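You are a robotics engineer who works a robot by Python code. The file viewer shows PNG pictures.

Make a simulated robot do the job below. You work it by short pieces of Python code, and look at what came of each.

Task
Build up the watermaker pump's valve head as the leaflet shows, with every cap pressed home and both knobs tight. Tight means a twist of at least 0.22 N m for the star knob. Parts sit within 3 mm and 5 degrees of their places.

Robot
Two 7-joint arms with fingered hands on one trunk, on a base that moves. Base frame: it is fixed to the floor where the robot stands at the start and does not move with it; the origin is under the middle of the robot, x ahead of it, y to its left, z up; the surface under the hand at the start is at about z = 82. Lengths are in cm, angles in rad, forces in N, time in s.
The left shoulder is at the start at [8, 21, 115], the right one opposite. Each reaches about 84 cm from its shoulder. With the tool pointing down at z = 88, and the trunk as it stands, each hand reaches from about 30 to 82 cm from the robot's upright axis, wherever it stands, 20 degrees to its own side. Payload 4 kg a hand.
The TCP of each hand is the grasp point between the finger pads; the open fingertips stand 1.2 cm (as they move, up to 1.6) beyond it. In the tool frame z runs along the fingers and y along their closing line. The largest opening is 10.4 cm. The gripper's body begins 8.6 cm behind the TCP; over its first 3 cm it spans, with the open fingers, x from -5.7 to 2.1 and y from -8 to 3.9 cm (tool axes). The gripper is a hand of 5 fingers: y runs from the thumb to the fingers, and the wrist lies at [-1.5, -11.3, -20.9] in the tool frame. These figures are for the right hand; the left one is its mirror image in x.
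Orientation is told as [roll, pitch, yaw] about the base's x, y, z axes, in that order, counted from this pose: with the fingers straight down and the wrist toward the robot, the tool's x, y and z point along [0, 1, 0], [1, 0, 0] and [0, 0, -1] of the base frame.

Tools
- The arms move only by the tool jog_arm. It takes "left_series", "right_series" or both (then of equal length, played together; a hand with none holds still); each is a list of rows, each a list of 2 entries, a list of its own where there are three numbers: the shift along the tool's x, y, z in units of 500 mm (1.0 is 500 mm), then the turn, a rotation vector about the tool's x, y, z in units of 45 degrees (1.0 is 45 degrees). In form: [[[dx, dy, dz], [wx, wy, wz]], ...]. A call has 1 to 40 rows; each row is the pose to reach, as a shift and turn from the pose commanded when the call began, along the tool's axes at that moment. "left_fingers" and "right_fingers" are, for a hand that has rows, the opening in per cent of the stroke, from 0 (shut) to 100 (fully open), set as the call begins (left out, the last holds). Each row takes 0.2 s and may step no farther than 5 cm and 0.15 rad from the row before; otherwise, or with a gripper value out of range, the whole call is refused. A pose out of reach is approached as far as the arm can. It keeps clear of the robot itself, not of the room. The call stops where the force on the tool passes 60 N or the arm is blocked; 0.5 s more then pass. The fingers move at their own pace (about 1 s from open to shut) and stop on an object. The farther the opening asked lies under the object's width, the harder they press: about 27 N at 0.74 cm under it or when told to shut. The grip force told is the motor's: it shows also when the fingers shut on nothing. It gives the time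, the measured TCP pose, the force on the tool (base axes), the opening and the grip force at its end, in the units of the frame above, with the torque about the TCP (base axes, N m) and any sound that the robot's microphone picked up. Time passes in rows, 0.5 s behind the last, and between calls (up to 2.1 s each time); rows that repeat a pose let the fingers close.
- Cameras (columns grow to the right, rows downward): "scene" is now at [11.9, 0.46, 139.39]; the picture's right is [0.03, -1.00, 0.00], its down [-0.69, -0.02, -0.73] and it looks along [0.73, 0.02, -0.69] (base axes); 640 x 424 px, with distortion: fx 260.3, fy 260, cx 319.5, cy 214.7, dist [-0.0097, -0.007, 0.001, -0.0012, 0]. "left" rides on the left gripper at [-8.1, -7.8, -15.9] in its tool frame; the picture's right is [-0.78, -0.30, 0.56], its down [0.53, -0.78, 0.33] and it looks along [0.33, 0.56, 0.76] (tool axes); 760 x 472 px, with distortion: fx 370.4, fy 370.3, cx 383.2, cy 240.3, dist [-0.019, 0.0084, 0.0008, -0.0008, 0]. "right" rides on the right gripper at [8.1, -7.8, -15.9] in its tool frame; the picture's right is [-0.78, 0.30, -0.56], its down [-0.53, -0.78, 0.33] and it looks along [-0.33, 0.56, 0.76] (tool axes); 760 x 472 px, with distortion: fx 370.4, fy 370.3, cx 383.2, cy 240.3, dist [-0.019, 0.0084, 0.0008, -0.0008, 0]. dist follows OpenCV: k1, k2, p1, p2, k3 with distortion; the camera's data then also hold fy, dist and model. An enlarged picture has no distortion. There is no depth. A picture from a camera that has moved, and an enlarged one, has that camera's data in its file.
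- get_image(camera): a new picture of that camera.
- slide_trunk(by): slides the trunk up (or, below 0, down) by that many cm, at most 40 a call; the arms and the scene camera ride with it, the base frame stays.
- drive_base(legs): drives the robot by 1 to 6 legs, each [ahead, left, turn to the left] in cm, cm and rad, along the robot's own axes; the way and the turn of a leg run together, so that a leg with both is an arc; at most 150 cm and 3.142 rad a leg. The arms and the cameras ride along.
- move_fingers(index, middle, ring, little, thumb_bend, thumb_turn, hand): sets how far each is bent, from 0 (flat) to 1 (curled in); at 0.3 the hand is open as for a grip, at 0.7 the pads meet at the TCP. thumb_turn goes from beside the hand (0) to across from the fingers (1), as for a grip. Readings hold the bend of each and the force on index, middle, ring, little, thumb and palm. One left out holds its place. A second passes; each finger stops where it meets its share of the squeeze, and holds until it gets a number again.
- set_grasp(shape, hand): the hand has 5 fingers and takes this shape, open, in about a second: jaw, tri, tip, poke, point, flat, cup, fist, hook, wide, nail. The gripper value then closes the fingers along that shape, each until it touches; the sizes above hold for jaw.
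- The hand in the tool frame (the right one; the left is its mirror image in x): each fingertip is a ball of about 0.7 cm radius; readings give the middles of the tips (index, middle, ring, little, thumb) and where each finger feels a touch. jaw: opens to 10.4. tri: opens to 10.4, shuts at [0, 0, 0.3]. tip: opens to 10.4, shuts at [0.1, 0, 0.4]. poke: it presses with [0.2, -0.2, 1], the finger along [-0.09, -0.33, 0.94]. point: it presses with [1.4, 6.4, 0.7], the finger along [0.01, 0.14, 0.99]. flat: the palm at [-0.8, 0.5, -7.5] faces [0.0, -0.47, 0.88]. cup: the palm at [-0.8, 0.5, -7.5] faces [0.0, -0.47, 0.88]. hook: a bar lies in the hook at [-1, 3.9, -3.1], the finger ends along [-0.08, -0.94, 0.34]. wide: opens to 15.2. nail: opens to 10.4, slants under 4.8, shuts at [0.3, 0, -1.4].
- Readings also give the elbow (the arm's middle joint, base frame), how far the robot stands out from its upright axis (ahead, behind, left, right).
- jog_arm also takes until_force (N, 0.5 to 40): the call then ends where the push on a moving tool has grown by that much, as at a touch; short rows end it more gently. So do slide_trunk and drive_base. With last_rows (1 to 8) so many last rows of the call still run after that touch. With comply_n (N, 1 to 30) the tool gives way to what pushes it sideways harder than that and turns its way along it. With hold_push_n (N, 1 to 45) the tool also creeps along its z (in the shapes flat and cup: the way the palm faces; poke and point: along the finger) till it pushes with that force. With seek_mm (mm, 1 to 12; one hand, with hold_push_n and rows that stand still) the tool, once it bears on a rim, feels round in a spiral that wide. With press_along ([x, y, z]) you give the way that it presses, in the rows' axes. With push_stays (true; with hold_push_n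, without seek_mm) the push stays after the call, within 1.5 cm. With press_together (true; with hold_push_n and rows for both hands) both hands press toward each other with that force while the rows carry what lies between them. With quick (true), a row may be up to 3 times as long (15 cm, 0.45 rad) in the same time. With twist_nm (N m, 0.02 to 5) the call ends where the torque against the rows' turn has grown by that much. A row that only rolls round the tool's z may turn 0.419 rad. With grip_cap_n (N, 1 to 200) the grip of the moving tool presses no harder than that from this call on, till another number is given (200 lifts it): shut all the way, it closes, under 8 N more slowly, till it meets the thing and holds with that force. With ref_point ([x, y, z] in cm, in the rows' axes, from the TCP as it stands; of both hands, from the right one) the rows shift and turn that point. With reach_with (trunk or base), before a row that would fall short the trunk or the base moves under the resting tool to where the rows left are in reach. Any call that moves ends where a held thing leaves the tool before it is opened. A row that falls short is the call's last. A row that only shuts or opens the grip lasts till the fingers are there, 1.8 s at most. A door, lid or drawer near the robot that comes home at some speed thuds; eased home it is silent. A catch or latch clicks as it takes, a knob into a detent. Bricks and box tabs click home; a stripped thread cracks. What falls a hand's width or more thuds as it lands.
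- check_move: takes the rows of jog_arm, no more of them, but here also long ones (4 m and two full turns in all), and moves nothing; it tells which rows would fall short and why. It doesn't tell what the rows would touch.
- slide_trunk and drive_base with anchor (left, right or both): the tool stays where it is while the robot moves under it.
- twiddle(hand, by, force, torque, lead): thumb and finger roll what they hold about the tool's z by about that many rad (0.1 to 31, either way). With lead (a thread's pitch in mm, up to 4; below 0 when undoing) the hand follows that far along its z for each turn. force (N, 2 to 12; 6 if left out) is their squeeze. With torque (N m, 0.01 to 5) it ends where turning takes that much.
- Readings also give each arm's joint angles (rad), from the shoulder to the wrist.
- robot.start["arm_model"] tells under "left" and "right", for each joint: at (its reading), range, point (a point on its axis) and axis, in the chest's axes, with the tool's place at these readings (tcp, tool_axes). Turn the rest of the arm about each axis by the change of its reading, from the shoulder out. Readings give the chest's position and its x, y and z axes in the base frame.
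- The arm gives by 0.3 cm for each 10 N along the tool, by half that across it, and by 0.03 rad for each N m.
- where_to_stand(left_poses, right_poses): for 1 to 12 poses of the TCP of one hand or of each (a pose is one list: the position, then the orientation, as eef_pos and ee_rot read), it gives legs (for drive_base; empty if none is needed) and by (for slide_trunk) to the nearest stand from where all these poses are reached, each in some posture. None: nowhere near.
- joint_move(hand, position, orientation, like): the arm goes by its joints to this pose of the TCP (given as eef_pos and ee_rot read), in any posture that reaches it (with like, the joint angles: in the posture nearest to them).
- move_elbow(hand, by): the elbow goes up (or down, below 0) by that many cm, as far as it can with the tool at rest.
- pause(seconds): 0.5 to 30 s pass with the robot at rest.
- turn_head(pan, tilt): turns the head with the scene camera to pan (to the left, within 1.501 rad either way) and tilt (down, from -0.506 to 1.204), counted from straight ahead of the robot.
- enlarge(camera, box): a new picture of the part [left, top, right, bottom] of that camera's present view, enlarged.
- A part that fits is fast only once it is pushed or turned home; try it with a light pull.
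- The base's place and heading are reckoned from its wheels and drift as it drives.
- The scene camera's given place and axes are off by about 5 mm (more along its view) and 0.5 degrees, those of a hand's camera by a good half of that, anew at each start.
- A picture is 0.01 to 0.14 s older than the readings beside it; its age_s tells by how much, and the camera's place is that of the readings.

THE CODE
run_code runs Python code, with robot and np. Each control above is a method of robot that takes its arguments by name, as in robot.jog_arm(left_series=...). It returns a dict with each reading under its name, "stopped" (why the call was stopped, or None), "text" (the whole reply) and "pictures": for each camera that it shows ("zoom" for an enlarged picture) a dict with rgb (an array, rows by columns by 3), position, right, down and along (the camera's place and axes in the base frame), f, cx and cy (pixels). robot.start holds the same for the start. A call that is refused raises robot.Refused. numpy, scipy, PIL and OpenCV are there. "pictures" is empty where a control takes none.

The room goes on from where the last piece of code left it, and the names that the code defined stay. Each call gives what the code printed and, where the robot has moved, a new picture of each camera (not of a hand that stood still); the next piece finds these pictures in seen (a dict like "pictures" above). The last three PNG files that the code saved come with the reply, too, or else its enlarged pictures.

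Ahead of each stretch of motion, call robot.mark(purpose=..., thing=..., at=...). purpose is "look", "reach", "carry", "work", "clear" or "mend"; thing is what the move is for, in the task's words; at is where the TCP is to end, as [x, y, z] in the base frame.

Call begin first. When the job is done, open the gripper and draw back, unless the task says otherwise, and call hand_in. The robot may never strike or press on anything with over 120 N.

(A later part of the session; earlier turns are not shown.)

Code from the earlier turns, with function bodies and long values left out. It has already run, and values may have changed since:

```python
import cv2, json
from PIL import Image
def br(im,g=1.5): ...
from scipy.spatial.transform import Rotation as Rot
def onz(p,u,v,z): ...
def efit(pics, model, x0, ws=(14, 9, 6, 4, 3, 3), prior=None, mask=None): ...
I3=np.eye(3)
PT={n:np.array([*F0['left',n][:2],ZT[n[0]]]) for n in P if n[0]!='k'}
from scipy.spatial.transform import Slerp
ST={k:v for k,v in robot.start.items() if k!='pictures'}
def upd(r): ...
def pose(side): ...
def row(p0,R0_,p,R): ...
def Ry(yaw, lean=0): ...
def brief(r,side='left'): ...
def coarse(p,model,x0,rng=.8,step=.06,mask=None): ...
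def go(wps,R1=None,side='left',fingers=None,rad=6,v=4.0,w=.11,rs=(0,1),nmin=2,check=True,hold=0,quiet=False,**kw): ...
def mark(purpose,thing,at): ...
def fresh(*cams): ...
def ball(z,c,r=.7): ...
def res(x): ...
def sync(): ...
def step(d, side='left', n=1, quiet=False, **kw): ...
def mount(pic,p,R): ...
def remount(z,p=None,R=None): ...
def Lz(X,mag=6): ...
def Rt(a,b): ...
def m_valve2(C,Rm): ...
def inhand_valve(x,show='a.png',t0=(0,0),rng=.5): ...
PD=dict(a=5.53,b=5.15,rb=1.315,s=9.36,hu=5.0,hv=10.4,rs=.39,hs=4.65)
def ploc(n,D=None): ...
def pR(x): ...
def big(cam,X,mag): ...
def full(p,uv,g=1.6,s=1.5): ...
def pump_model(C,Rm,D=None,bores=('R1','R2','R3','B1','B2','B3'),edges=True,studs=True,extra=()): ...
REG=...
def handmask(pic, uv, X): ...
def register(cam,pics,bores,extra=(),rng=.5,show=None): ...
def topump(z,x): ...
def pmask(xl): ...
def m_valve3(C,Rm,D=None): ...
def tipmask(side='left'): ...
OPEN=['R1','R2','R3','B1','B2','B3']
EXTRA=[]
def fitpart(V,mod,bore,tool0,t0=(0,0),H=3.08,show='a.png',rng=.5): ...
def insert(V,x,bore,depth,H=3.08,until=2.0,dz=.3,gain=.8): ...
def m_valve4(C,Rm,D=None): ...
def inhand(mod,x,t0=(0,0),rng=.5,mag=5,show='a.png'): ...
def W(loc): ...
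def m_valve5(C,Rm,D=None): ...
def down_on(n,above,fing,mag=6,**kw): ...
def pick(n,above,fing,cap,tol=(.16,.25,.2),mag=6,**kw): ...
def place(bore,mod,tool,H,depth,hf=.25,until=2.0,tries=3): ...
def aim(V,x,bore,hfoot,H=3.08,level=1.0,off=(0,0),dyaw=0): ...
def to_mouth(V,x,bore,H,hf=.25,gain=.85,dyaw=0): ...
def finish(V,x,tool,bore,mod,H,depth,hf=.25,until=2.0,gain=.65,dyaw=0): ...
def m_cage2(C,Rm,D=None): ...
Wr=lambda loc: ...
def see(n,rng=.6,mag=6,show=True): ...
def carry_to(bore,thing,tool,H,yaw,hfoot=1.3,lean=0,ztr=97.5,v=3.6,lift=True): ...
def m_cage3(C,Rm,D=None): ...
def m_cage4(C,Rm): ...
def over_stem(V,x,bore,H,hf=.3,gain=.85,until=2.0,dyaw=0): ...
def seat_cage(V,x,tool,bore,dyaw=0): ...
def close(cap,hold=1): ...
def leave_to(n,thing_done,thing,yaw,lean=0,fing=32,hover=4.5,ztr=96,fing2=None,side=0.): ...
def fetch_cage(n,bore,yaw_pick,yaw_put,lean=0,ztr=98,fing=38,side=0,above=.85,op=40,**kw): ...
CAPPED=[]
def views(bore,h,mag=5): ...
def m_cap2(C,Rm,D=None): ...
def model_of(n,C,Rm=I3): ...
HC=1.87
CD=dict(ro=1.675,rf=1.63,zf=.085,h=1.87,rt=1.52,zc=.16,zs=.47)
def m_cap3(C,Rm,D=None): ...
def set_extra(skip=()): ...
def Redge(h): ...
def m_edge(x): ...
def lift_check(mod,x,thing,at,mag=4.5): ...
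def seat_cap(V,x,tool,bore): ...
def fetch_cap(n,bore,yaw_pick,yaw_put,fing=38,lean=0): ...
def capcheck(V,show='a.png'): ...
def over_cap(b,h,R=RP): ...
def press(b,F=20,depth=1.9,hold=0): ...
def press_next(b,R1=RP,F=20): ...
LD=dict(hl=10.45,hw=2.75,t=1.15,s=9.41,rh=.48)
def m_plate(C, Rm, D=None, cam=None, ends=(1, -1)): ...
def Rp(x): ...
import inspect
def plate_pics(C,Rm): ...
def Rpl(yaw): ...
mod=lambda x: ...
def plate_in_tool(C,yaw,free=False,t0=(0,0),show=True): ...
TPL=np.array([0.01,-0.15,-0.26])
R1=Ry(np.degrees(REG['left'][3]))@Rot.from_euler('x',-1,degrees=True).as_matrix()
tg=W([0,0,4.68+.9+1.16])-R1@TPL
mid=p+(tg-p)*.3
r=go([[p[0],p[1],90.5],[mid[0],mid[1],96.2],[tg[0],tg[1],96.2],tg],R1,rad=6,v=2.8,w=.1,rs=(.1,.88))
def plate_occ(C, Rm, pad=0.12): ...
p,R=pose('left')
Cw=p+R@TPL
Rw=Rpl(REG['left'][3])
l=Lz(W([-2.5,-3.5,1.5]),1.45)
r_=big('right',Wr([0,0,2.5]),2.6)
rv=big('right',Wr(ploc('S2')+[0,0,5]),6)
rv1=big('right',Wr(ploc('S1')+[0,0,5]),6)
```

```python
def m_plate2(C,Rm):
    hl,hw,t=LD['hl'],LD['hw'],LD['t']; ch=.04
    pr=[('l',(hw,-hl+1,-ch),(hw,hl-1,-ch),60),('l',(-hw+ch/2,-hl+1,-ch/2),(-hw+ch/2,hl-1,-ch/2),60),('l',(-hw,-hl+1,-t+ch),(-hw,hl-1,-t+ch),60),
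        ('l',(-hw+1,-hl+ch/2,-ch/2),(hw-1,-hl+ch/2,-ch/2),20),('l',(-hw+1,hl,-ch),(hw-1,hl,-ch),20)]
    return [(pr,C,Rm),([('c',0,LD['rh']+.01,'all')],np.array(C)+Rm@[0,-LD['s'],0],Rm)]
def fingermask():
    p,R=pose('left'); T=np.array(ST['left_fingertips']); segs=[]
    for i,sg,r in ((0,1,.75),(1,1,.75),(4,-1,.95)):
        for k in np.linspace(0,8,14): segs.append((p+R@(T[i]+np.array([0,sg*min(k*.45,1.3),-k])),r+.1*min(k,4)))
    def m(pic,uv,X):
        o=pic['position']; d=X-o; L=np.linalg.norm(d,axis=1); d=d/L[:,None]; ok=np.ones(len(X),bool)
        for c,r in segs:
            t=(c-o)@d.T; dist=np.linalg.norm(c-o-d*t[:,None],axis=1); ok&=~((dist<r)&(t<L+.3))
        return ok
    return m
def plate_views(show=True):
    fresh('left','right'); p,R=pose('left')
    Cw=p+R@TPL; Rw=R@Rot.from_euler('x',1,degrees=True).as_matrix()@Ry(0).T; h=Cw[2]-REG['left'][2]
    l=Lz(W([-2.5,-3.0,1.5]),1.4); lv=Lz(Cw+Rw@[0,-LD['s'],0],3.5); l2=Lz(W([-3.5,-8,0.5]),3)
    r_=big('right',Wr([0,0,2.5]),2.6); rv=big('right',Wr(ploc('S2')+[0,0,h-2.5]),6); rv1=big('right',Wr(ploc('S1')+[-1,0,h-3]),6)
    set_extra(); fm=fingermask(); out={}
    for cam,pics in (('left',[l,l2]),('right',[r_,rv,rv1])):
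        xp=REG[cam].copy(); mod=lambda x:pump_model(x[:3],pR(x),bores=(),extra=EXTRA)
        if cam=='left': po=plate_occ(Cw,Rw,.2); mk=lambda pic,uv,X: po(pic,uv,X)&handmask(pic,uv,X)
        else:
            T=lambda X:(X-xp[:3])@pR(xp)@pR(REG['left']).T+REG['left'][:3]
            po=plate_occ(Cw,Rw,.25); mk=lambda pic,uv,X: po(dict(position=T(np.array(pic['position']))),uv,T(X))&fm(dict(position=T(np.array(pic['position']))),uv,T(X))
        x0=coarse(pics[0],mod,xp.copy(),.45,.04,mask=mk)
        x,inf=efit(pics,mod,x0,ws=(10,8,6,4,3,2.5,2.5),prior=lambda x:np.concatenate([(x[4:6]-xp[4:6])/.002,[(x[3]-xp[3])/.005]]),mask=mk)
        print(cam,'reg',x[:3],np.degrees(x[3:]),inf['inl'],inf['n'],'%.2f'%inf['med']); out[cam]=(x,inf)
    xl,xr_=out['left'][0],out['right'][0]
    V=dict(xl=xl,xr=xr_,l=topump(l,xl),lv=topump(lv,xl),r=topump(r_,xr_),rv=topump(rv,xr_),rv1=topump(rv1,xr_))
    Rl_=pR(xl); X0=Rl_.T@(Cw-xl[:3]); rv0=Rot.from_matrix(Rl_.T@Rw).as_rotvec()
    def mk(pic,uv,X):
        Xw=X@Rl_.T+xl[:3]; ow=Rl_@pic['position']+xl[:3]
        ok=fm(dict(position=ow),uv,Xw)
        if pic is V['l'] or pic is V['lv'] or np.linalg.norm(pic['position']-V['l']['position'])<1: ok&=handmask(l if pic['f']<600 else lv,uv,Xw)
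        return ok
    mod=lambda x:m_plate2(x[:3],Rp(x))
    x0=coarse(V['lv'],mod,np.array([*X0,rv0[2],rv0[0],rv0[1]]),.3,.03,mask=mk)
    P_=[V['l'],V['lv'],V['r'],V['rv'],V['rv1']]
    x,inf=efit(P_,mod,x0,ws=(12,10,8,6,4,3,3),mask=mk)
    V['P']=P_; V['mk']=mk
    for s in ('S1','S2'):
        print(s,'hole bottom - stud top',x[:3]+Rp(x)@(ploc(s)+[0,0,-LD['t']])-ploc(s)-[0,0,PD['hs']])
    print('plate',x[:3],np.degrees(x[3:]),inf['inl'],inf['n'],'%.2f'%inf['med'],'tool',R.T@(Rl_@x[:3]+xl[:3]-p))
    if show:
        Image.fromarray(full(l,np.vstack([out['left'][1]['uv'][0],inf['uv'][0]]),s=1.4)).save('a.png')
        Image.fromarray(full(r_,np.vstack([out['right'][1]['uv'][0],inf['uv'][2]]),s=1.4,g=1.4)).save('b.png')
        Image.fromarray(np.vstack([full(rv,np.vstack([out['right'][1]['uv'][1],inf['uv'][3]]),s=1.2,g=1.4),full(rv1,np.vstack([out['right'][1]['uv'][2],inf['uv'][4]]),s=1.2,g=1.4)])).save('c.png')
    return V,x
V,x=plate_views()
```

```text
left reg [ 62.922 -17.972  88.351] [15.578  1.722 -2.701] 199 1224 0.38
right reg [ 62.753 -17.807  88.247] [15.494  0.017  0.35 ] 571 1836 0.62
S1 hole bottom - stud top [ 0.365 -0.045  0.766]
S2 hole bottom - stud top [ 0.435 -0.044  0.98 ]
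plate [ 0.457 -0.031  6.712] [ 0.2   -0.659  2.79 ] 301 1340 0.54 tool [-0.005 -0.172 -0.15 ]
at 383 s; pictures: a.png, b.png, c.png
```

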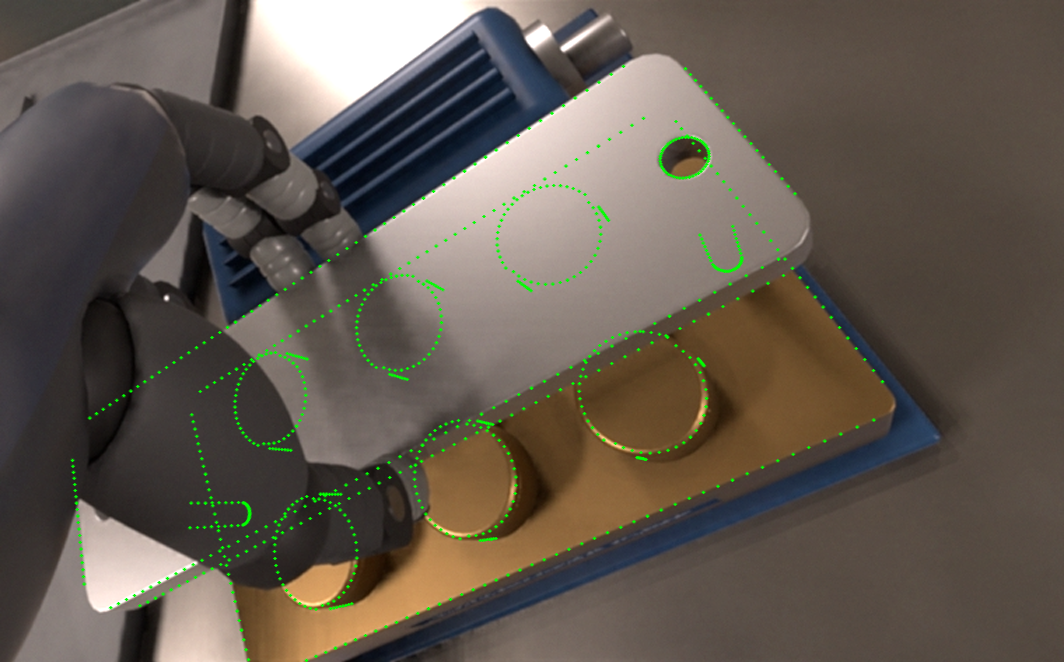

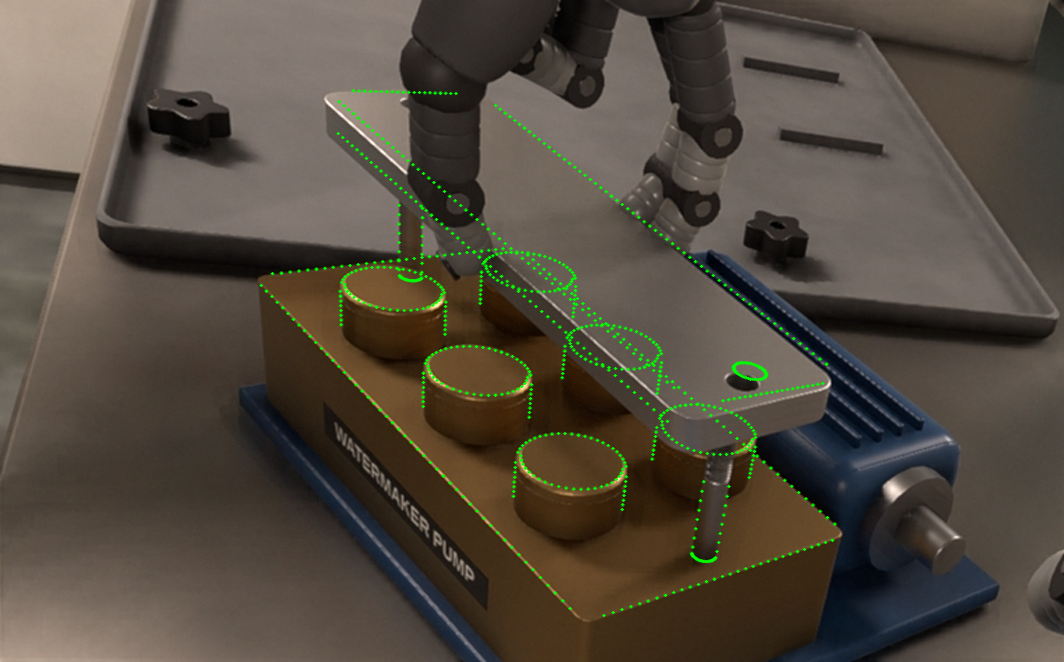

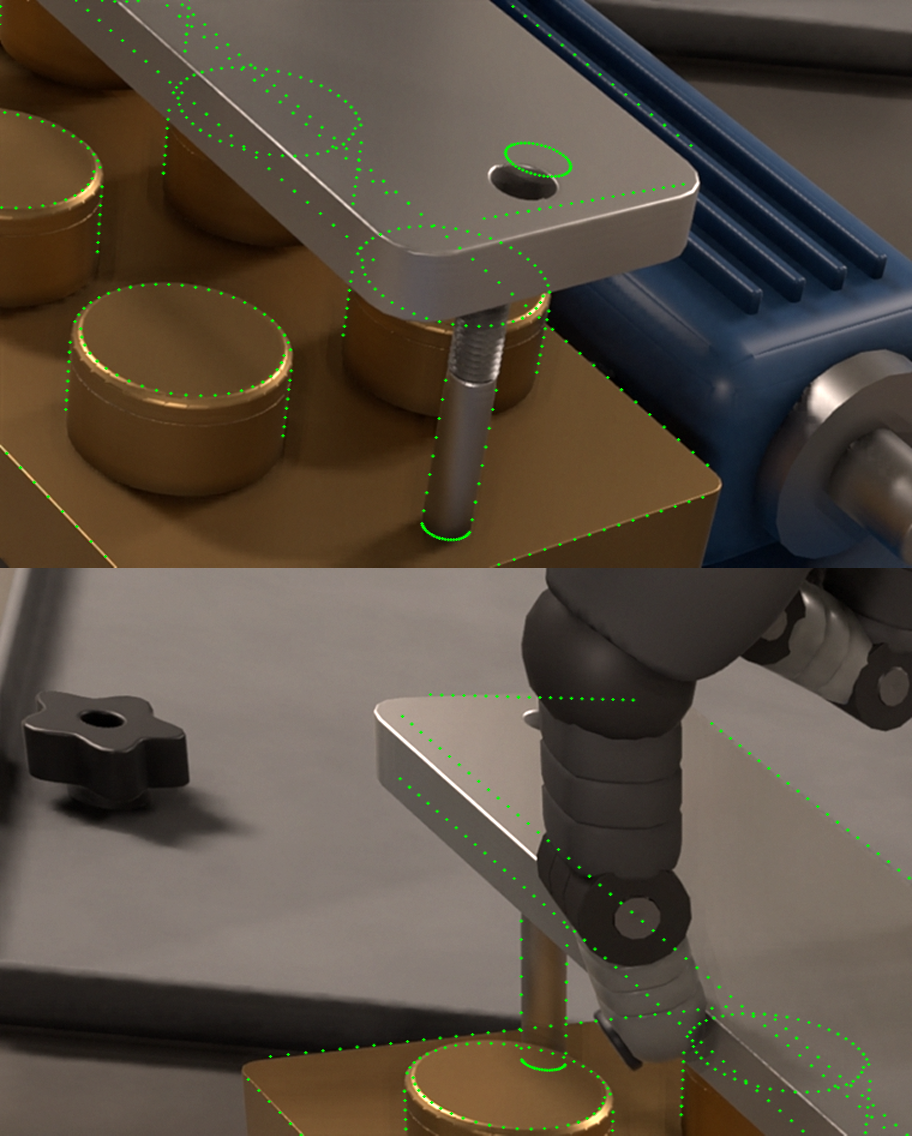

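```python
print(REG); print(pR(REG['left'])); print(pR(V['xl']))
import dis,io
s=io.StringIO(); dis.dis(pR,file=s); print(s.getvalue()[:2500])
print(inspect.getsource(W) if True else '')
```

```text
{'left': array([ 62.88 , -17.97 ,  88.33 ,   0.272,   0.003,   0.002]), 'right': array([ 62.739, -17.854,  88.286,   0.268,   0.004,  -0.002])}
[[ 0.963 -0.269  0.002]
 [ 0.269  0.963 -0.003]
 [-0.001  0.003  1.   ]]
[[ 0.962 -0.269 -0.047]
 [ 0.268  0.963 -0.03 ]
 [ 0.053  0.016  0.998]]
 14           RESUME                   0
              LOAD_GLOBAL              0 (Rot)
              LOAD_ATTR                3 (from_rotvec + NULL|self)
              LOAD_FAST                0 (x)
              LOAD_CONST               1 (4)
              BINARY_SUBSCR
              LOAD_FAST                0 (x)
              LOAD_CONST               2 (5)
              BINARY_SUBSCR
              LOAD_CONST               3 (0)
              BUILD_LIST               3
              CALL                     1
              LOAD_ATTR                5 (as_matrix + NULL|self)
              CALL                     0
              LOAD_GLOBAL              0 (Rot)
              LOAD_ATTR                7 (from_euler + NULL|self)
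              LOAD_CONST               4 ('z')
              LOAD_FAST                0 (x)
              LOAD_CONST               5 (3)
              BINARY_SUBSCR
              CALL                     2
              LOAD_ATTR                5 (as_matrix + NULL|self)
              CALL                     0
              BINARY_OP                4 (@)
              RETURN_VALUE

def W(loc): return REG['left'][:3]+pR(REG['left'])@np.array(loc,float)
at 383 s; pictures: none, as the robot has not moved
```

```python
def plate_views(show=True):
    fresh('left','right'); p,R=pose('left')
    Cw=p+R@TPL; Rw=R@Rot.from_euler('x',1,degrees=True).as_matrix()@Ry(0).T; h=Cw[2]-REG['left'][2]
    l=Lz(W([-2.5,-3.0,1.5]),1.4); lv=Lz(Cw+Rw@[0,-LD['s'],0],3.5); l2=Lz(W([-3.5,-8,0.5]),3)
    r_=big('right',Wr([0,0,2.5]),2.6); rv=big('right',Wr(ploc('S2')+[0,0,h-2.5]),6); rv1=big('right',Wr(ploc('S1')+[-1,0,h-3]),6)
    set_extra(); fm=fingermask(); out={}
    for cam,pics in (('left',[l,l2]),('right',[r_,rv,rv1])):
        xp=REG[cam].copy(); ex=EXTRA if cam=='right' else ()
        mod=lambda x:pump_model(x[:3],pR([*x[:4],*xp[4:]]),bores=(),extra=ex)
        if cam=='left': po=plate_occ(Cw,Rw,.25); mk=lambda pic,uv,X: po(pic,uv,X)&handmask(pic,uv,X)
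        else:
            T=lambda X:(X-xp[:3])@pR(xp)@pR(REG['left']).T+REG['left'][:3]
            po=plate_occ(Cw,Rw,.25); mk=lambda pic,uv,X: po(dict(position=T(np.array(pic['position']))),uv,T(X))&fm(dict(position=T(np.array(pic['position']))),uv,T(X))
        x0=coarse(pics[0],mod,xp[:4].copy(),.45,.04,mask=mk)
        x,inf=efit(pics,mod,x0,ws=(10,8,6,4,3,2.5,2.5),mask=mk); x=np.array([*x,*xp[4:]])
        print(cam,'reg',x[:3],np.degrees(x[3:]),inf['inl'],inf['n'],'%.2f'%inf['med']); out[cam]=(x,inf)
    xl,xr_=out['left'][0],out['right'][0]
    V=dict(xl=xl,xr=xr_,l=topump(l,xl),lv=topump(lv,xl),r=topump(r_,xr_),rv=topump(rv,xr_),rv1=topump(rv1,xr_))
    Rl_=pR(xl); X0=Rl_.T@(Cw-xl[:3]); rv0=Rot.from_matrix(Rl_.T@Rw).as_rotvec()
    def mk(pic,uv,X):
        Xw=X@Rl_.T+xl[:3]; ow=Rl_@pic['position']+xl[:3]
        ok=fm(dict(position=ow),uv,Xw)
        if np.linalg.norm(pic['position']-V['l']['position'])<1: ok&=handmask(l if pic['f']<600 else lv,uv,Xw)
        return ok
    mod=lambda x:m_plate2(x[:3],Rp(x))
    x0=coarse(V['lv'],mod,np.array([*X0,rv0[2],rv0[0],rv0[1]]),.3,.03,mask=mk)
    P_=[V['l'],V['lv'],V['r'],V['rv'],V['rv1']]; V['P']=P_; V['mk']=mk
    def rep(nm,x,inf):
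        hs=[x[:3]+Rp(x)@(ploc(s)+[0,0,-LD['t']])-ploc(s)-[0,0,PD['hs']] for s in ('S1','S2')]
        print(nm,x[:3],np.degrees(x[3:]),inf['inl'],'%.2f'%inf['med'],'S1',hs[0],'S2',hs[1])
    xa,ia=efit(P_[:2],mod,x0,ws=(12,10,8,6,4,3,3),mask=mk); rep('L ',xa,ia)
    xb=coarse(V['rv'],mod,xa,.4,.03,mask=mk); xb,ib=efit(P_[2:],mod,xb,ws=(12,10,8,6,4,3,3),mask=mk); rep('R ',xb,ib)
    x,inf=efit(P_,mod,(xa+xb)/2,ws=(14,12,10,8,6,4,3,3),mask=mk); rep('LR',x,inf)
    print('tool',R.T@(Rl_@x[:3]+xl[:3]-p)); V['xa'],V['xb']=xa,xb
    if show:
        Image.fromarray(full(l,np.vstack([out['left'][1]['uv'][0],inf['uv'][0]]),s=1.4)).save('a.png')
        Image.fromarray(full(r_,np.vstack([inf['uv'][2]]),s=1.4,g=1.4)).save('b.png')
        Image.fromarray(np.vstack([full(rv,np.vstack([out['right'][1]['uv'][1],inf['uv'][3]]),s=1.2,g=1.4),full(rv1,np.vstack([out['right'][1]['uv'][2],inf['uv'][4]]),s=1.2,g=1.4)])).save('c.png')
    return V,x
V,x=plate_views()
```

```text
left reg [ 62.902 -17.953  88.274] [15.558  0.172  0.115] 91 480 0.12
right reg [ 62.754 -17.818  88.258] [15.436  0.223 -0.14 ] 527 1836 0.60
L  [ 0.051 -0.144  6.963] [ 0.58   1.146 -0.228] 221 0.45 S1 [-0.04  -0.124  1.311] S2 [ 0.152 -0.119  0.936]
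R  [-0.041 -0.432  6.816] [ 0.174  0.103 -0.29 ] 366 0.24 S1 [-0.064 -0.43   0.992] S2 [-0.007 -0.43   0.959]
LR [ 0.141 -0.157  6.651] [ 0.559  0.447 -0.856] 545 0.51 S1 [ 0.066 -0.149  0.883] S2 [ 0.25  -0.147  0.739]
tool [-0.02  -0.138  0.003]
at 383 s; pictures: a.png, b.png, c.png
```

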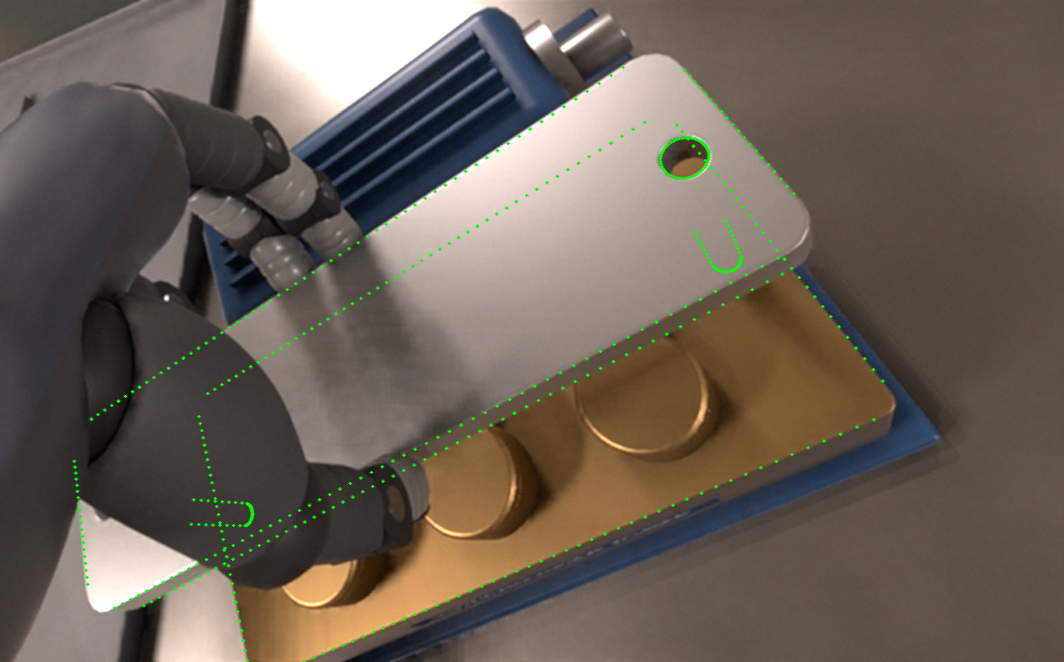

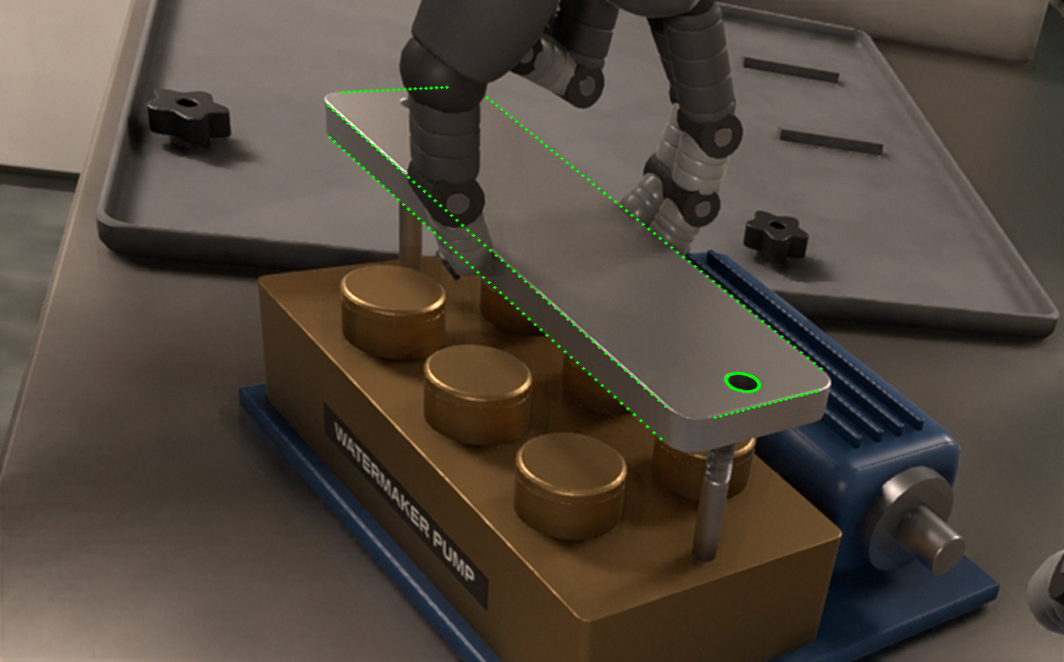

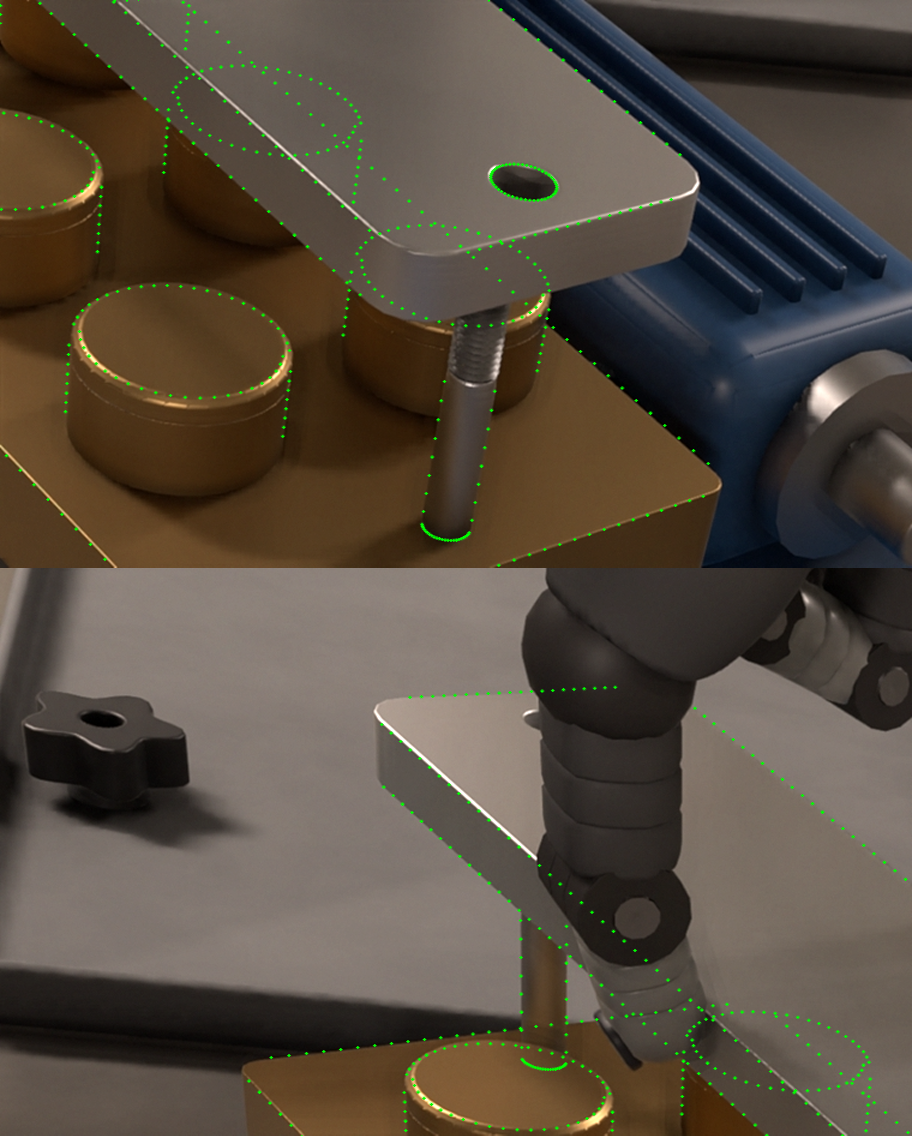

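```python
def m_plate3(C,Rm,hw,hl,t,e):
    ch=.05
    pr=[('l',(hw,-hl+1,-ch),(hw,hl-1,-ch),60),('l',(-hw+ch/2,-hl+1,-ch/2),(-hw+ch/2,hl-1,-ch/2),60),('l',(-hw,-hl+1,-t+ch),(-hw,hl-1,-t+ch),60),
        ('l',(-hw+1,-hl+ch/2,-ch/2),(hw-1,-hl+ch/2,-ch/2),20),('l',(-hw+1,hl-ch/2,-ch/2),(hw-1,hl-ch/2,-ch/2),30)]
    return [(pr,C,Rm),([('c',-.02,LD['rh']+.015,'all')],np.array(C)+Rm@[0,-(hl-e),0],Rm)]
P_=V['P']; mk=V['mk']
for init in (np.array([0.05,-.15,6.72,.003,.002,-.005]),x):
    y,inf=efit(P_,lambda y:m_plate3(y[:3],Rp(y),*y[6:]),[*init,2.92,10.65,1.17,1.21],ws=(14,12,10,8,6,4,3,3),mask=mk)
    print(y[:3],np.degrees(y[3:6]),y[6:],inf['inl'],inf['med'])
    s_=y[7]-y[9]
    print([y[:3]+Rp(y)@[0,e*s_,-y[8]]-ploc(s)-[0,0,PD['hs']] for s,e in (('S1',1),('S2',-1))])
Image.fromarray(np.vstack([full(V['lv'],inf['uv'][1],s=1.2,g=1.),full(V['l'],inf['uv'][0],s=1.2,g=1.)])).save('a.png')
Image.fromarray(np.vstack([full(V['rv'],inf['uv'][3],s=1.2,g=1.4),full(V['rv1'],inf['uv'][4],s=1.2,g=1.4)])).save('c.png')
```

```text
[ 0.209 -0.087  6.611] [ 0.191  0.099 -0.122] [ 2.935 10.707  1.188  1.226] 599 0.3022115687447622
[array([ 0.18 , -0.01 ,  0.759]), array([ 0.243, -0.16 ,  0.726])]
[ 0.209 -0.087  6.611] [ 0.19   0.098 -0.123] [ 2.935 10.707  1.188  1.226] 599 0.2969333470333046
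[array([ 0.18 , -0.01 ,  0.759]), array([ 0.243, -0.16 ,  0.726])]
at 383 s; pictures: a.png, c.png
```

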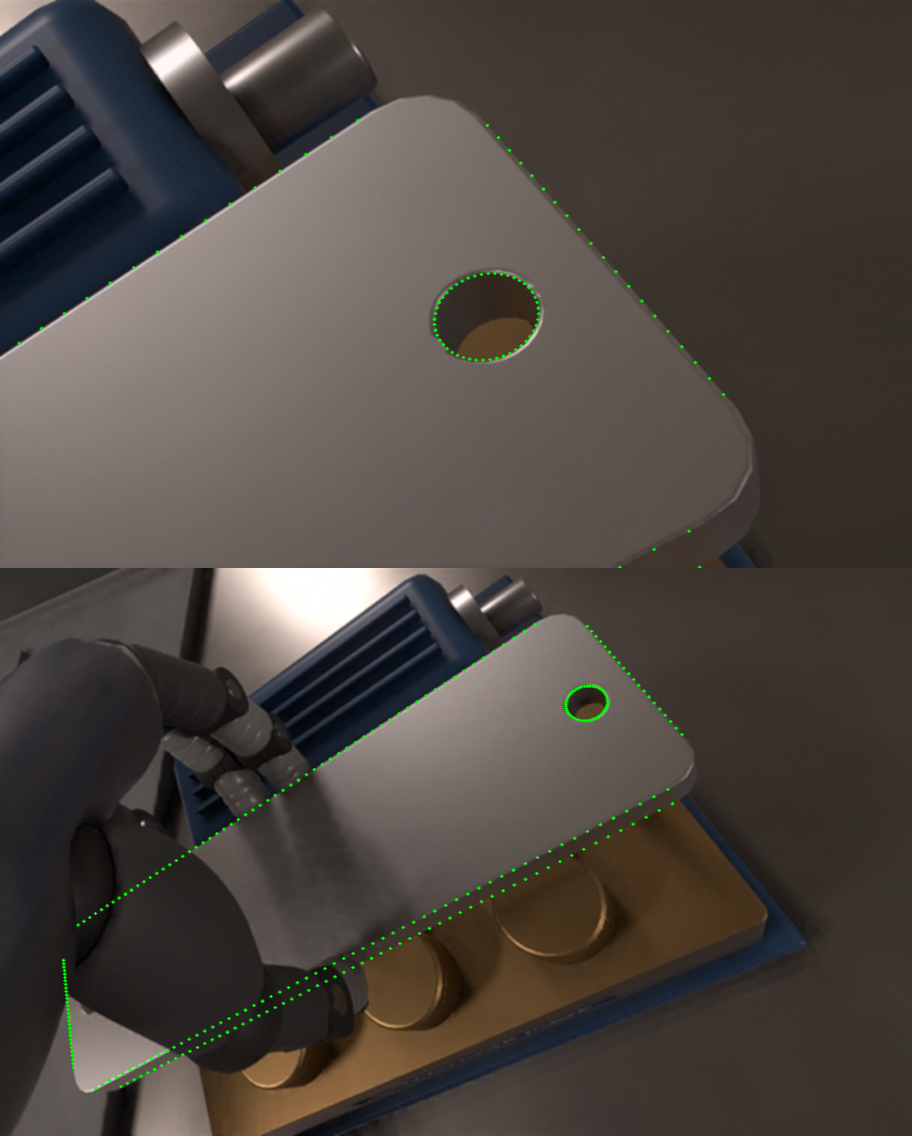

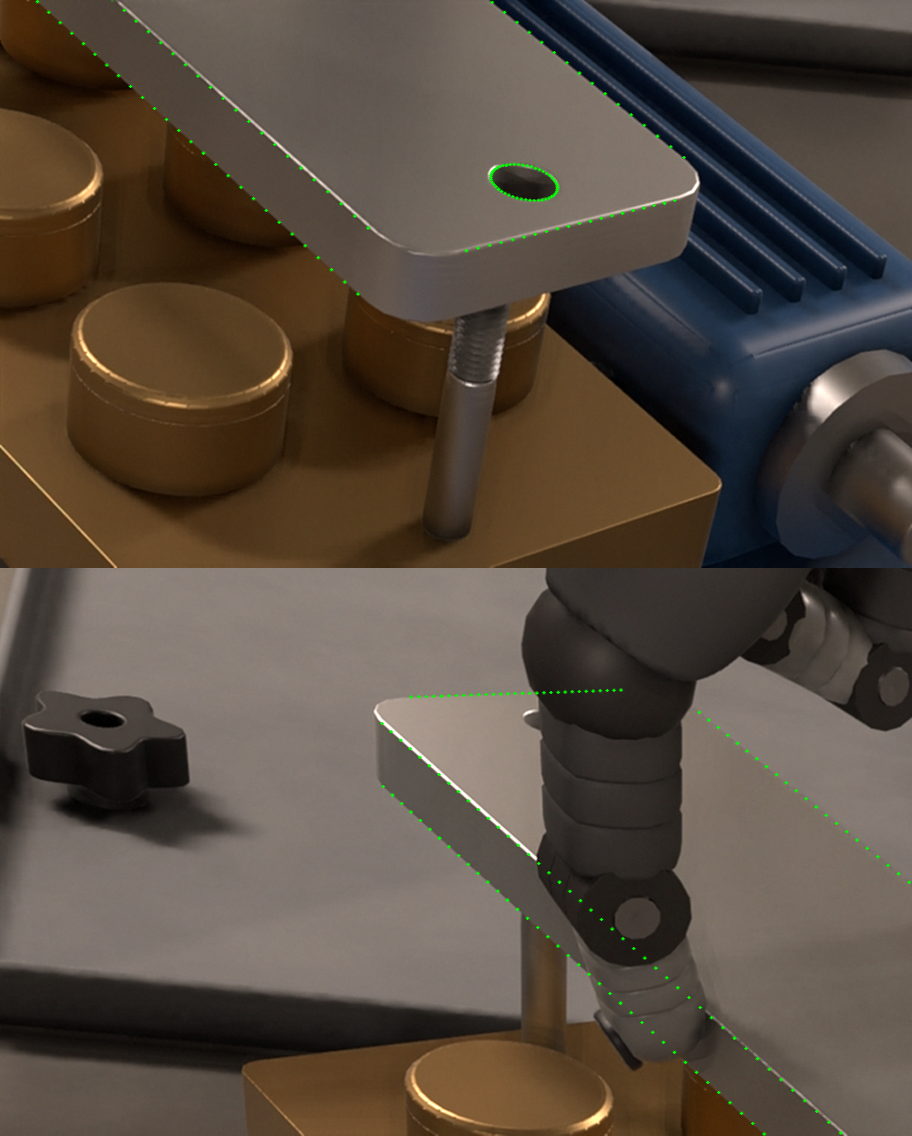

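```python
LD.update(hw=2.935,hl=10.707,t=1.188,s=9.48); TPL=np.array([0.0,-0.09,0.0])
def plate_err(y):
    # error of the near (S2) hole's lower mouth and the heading
    h2=y[:3]+Rp(y)@[0,-LD['s'],-LD['t']]-ploc('S2')-[0,0,PD['hs']]
    h1=h2+Rp(y)@[0,2*PD['s'],0]-[0,2*PD['s'],0]
    return h1,h2
def plate_move(V,y,h,gain=.85,n=3,**kw):
    h1,h2=plate_err(y); m=(h1+h2)/2; Rl_=pR(V['xl']); p,R=pose('left')
    d=np.array([-gain*m[0],-gain*m[1],h-m[2]]); dR=Rot.from_rotvec(-gain*np.array([y[4],0,y[3]])).as_matrix()
    Rn=Rl_@dR@Rl_.T@R; sl=Slerp([0,1],Rot.from_matrix([R,Rn]))
    rows=[row(p,R,p+Rl_@(d*(i+1)/n),sl([(i+1)/n])[0].as_matrix()) for i in range(n)]
    r=upd(robot.jog_arm(left_series=rows,**kw)); brief(r); return r
print(plate_err(y))
mark('carry','plate',W([0,0,3.05]))
r=plate_move(V,y,.3)
def plate_fit(show=True):
    V,x=plate_views(show=False)
    y,inf=efit(V['P'],lambda y:m_plate3(y[:3],Rp(y),LD['hw'],LD['hl'],LD['t'],LD['hl']-LD['s']),x,ws=(12,10,8,6,4,3,3),mask=V['mk'])
    print('fit',y[:3],np.degrees(y[3:]),inf['inl'],'%.2f'%inf['med'],'errs',plate_err(y))
    if show:
        Image.fromarray(np.vstack([full(V['lv'],inf['uv'][1],s=1.,g=1.),full(V['rv'],inf['uv'][3],s=1.,g=1.4)])).save('a.png')
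    return V,y
V,y=plate_fit()
```

```text
(array([ 0.18 , -0.159,  0.758]), array([ 0.243, -0.159,  0.726]))
t 383.7 stopped None | eef_pos [63.1, -17.89, 94.57] ee_rot [-0.002, -0.019, 0.271] wrist_force [0.4, -0.5, -3.3] wrist_torque [0.0, -0.02, -0.05] width 5.13 grasp_force 13.8 finger forces [6.0, 7.2, 0.0, 0.1, 13.3, 0.1]
    left joints allow a turn about the tool's z of: [3.491, -1.222]
left reg [ 63.093 -17.891  88.36 ] [15.556  0.172  0.115] 91 480 0.12
right reg [ 62.748 -17.835  88.27 ] [15.404  0.223 -0.14 ] 493 1836 0.58
L  [-0.087  0.065  6.223] [ 0.382  0.571 -0.269] 224 0.40 S1 [-0.144  0.076  0.448] S2 [-0.018  0.077  0.262]
R  [0.089 0.303 6.004] [ 0.482  0.358 -0.313] 366 0.28 S1 [0.016 0.31  0.195] S2 [0.175 0.311 0.078]
LR [-0.06   0.068  6.149] [0.213 0.088 0.011] 584 0.38 S1 [-0.096  0.07   0.296] S2 [-0.026  0.07   0.267]
tool [ 0.047 -0.061  0.06 ]
fit [-0.065  0.065  6.156] [ 0.235  0.071 -0.13 ] 598 0.31 errs (array([-0.101, -0.008,  0.299]), array([-0.024, -0.008,  0.276]))
at 384 s; pictures: scene, left, a.png
```

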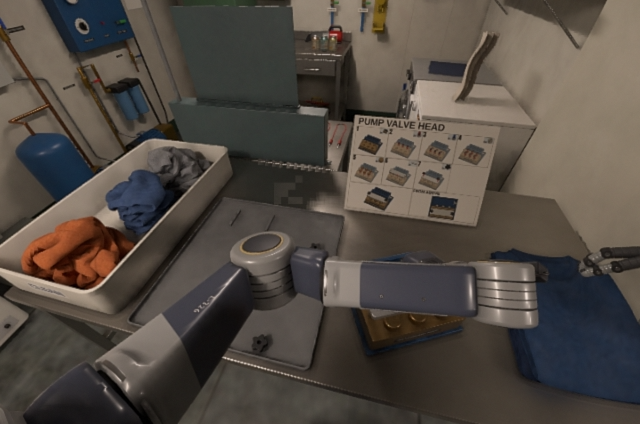

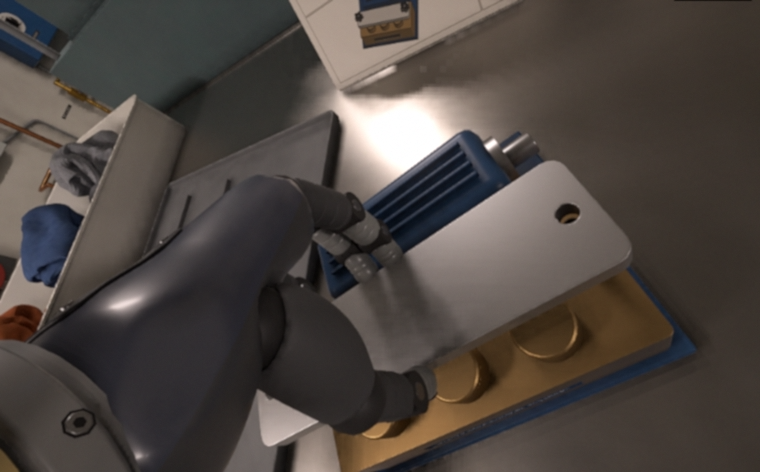

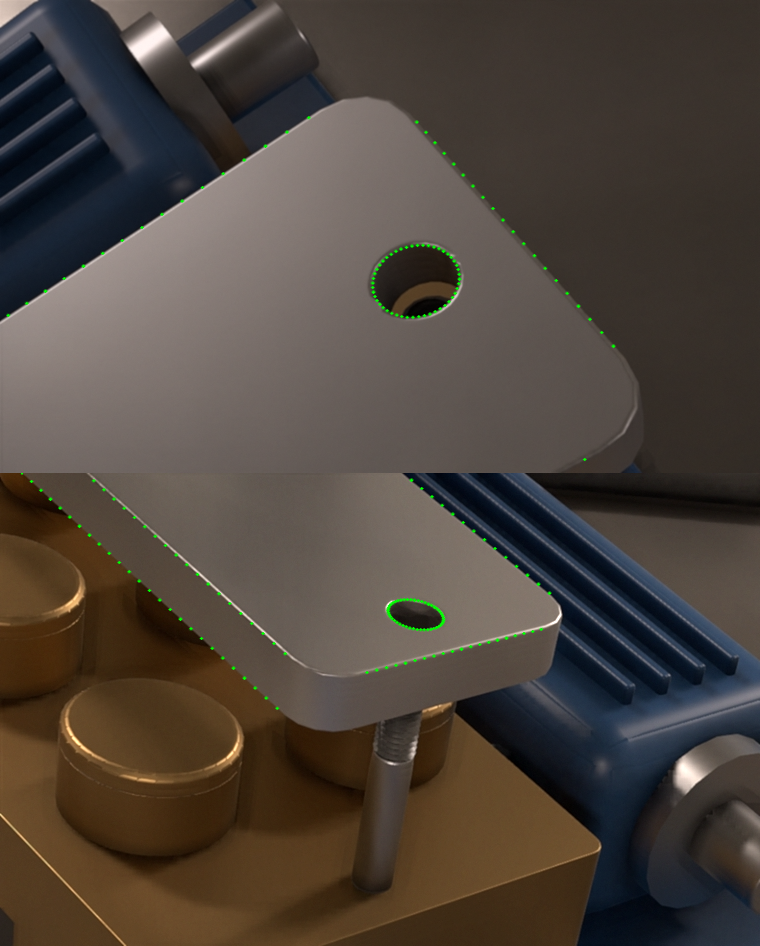

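```python
r=plate_move(V,y,-.4,gain=.8,n=4,until_force=2.5)
V,y=plate_fit()
```

```text
t 384.8 stopped None | eef_pos [63.01, -18.01, 93.81] ee_rot [0.0, -0.019, 0.271] wrist_force [0.3, 0.5, -4.2] wrist_torque [0.03, -0.01, -0.03] width 5.13 grasp_force 14.2 finger forces [6.0, 7.6, 0.1, 0.0, 13.5, 0.0]
    left joints allow a turn about the tool's z of: [3.491, -1.222]
left reg [ 62.944 -17.91   88.385] [15.598  0.172  0.115] 86 480 0.14
right reg [ 62.757 -17.836  88.273] [15.405  0.223 -0.14 ] 437 1836 0.54
L  [-0.065 -0.042  5.457] [ 0.124  1.154 -0.453] 229 0.35 S1 [-0.077 -0.02  -0.222] S2 [-0.035 -0.016 -0.6  ]
R  [0.125 0.238 5.213] [ 0.172  0.618 -0.372] 367 0.29 S1 [ 0.104  0.25  -0.553] S2 [ 0.161  0.251 -0.756]
LR [-0.044 -0.029  5.382] [-0.161  0.3    0.046] 586 0.42 S1 [-0.019 -0.023 -0.437] S2 [-0.072 -0.023 -0.535]
tool [ 0.067 -0.076  0.041]
fit [-0.051 -0.032  5.39 ] [-0.124  0.282 -0.071] 595 0.30 errs (array([-0.029, -0.1  , -0.433]), array([-0.07 , -0.1  , -0.525]))
at 385 s; pictures: scene, left, a.png
```

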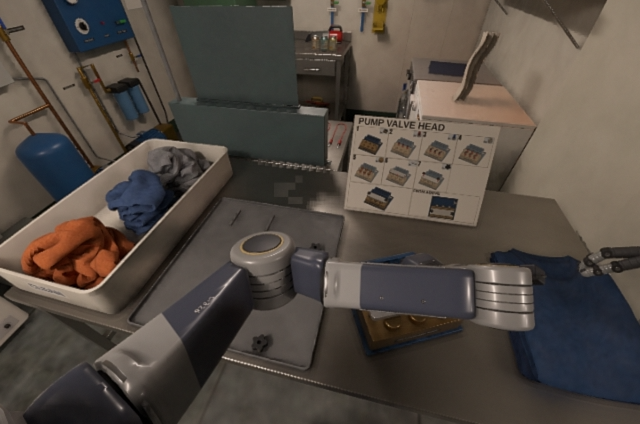

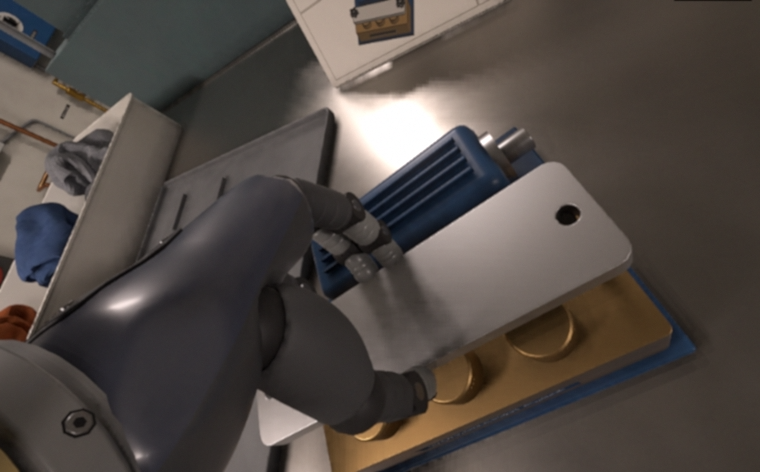

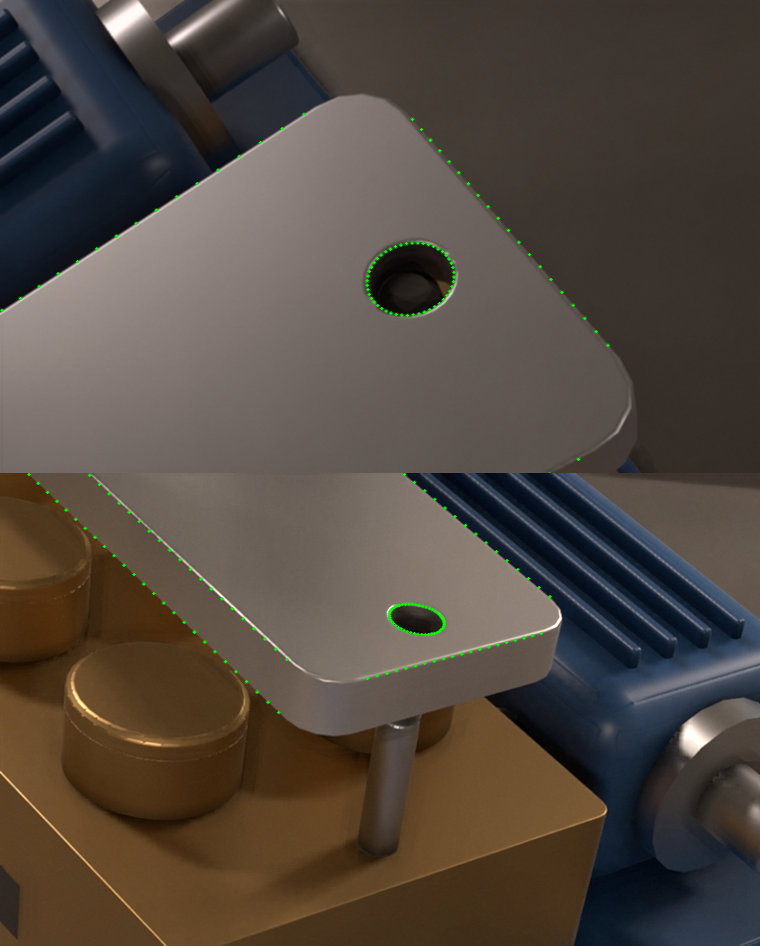

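```python
p,R=pose('left'); Rl_=pR(V['xl']); lat=Rl_@np.array([.04,.07,0])
zs=[.3,.7,1.1,1.5,1.85,2.1,2.3,2.45,2.6,2.75]
r=upd(robot.jog_arm(left_series=[row(p,R,p+lat-[0,0,z],R) for z in zs],until_force=4.5)); brief(r); print(r.get('left_touch'))
V,y=plate_fit()
```

```text
t 387.4 stopped stopped in row 10 (left hand): the force on the tool changed by as much as was asked; the commanded pose now lies on the row's line, as far along as the tool got | eef_pos [62.84, -17.82, 91.34] ee_rot [-0.001, -0.02, 0.269] wrist_force [0.6, -0.6, -3.5] wrist_torque [-0.01, 0.0, -0.02] width 5.13 grasp_force 14.1 finger forces [6.1, 7.5, 0.1, 0.0, 13.6, 0.0]
    left joints allow a turn about the tool's z of: [3.491, -1.222] / stopped in row 10 (left hand): the force on the tool changed by as much as was asked; the commanded pose now lies on the row's line, as far along as the tool got
[[-0.94, 2.84, 0.37], [0.94, 2.78, 0.44], None, None, [0.0, -2.98, 0.29]]
left reg [ 59.702 -15.932 107.18 ] [15.433  0.172  0.115] 65 480 0.14
right reg [ 62.762 -17.833  88.268] [15.446  0.223 -0.14 ] 299 1836 0.57
L  [  2.451  -2.655 -15.853] [ 0.178  0.419 -0.545] 203 0.31 S1 [  2.432  -2.647 -21.652] S2 [  2.492  -2.647 -21.789]
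R  [  4.786  -1.435 -18.692] [14.822 17.615 10.467] 43 0.41 S1 [  2.46   -1.883 -21.318] S2 [  6.688  -0.273 -27.651]
LR [  2.649  -1.759 -15.295] [-0.871 -2.123  8.711] 129 0.39 S1 [  2.584  -1.811 -21.517] S2 [  2.354  -1.795 -20.78 ]
tool [ 0.947  0.119 -0.534]
fit [  2.627  -1.751 -15.243] [-0.876 -2.189  8.749] 127 0.43 errs (array([  2.56 ,  -1.879, -21.473]), array([  2.331,  -1.862, -20.714]))
at 387 s; pictures: scene, left, a.png
```

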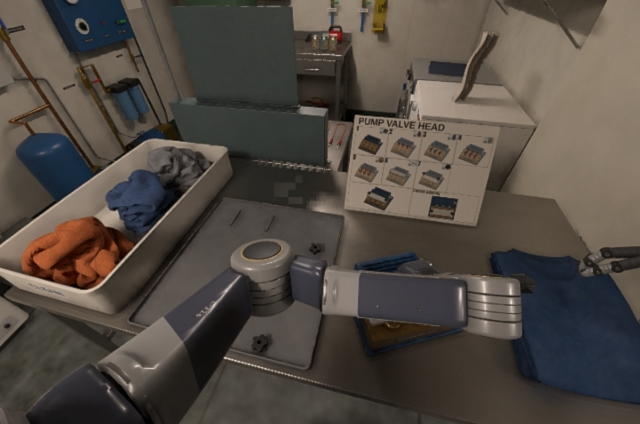

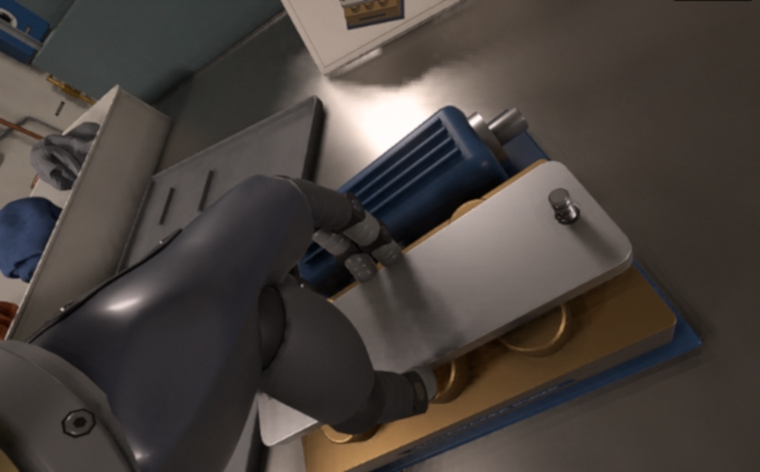

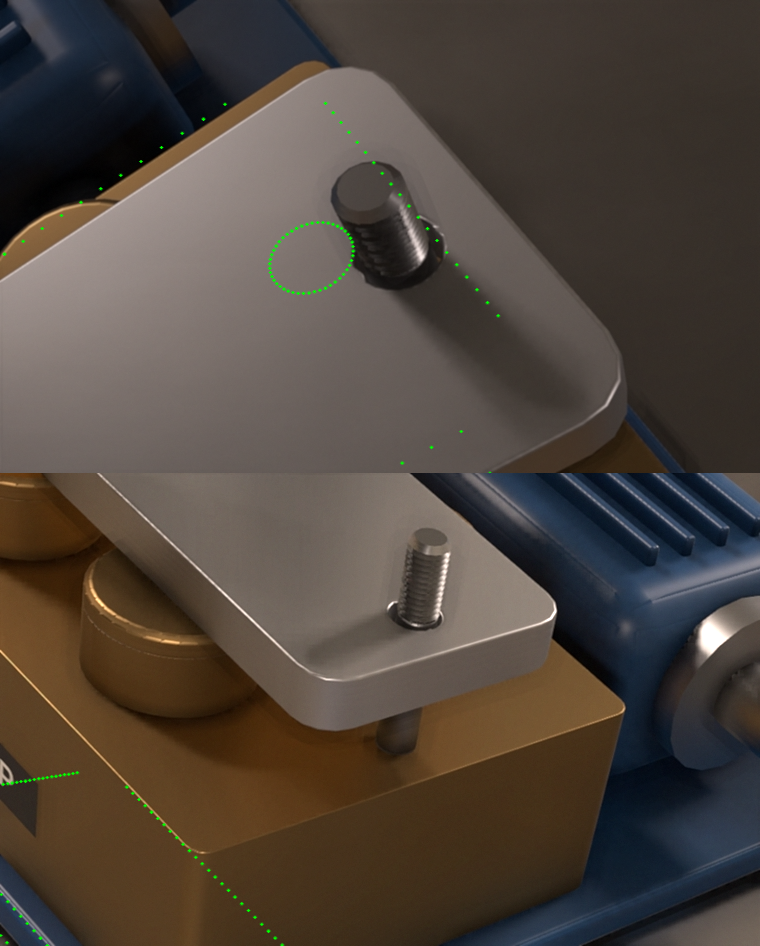

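```python
fresh('right','scene')
def wl2r(X): return Wr(pR(REG['left']).T@(np.array(X)-REG['left'][:3]))
ims=[]
KP={}
for n in ('k1','k2'):
    a=big('right',wl2r(PT[n]-[0,0,.8]),6); b=big('scene',PT[n]-[0,0,.8],6); KP[n]=(a,b)
    def cc(z,r):
        h,w=z['rgb'].shape[:2]; im=z['rgb'][h//2-r:h//2+r,w//2-r:w//2+r].astype(float)
        im=np.clip((im/255)**.6*255*1.25,0,255).astype(np.uint8); return cv2.resize(im,(520,520),interpolation=cv2.INTER_CUBIC)
    ims.append(np.hstack([cc(a,100),cc(b,70)]))
Image.fromarray(np.vstack(ims)).save('a.png')
```

```text
at 387 s; pictures: a.png
```

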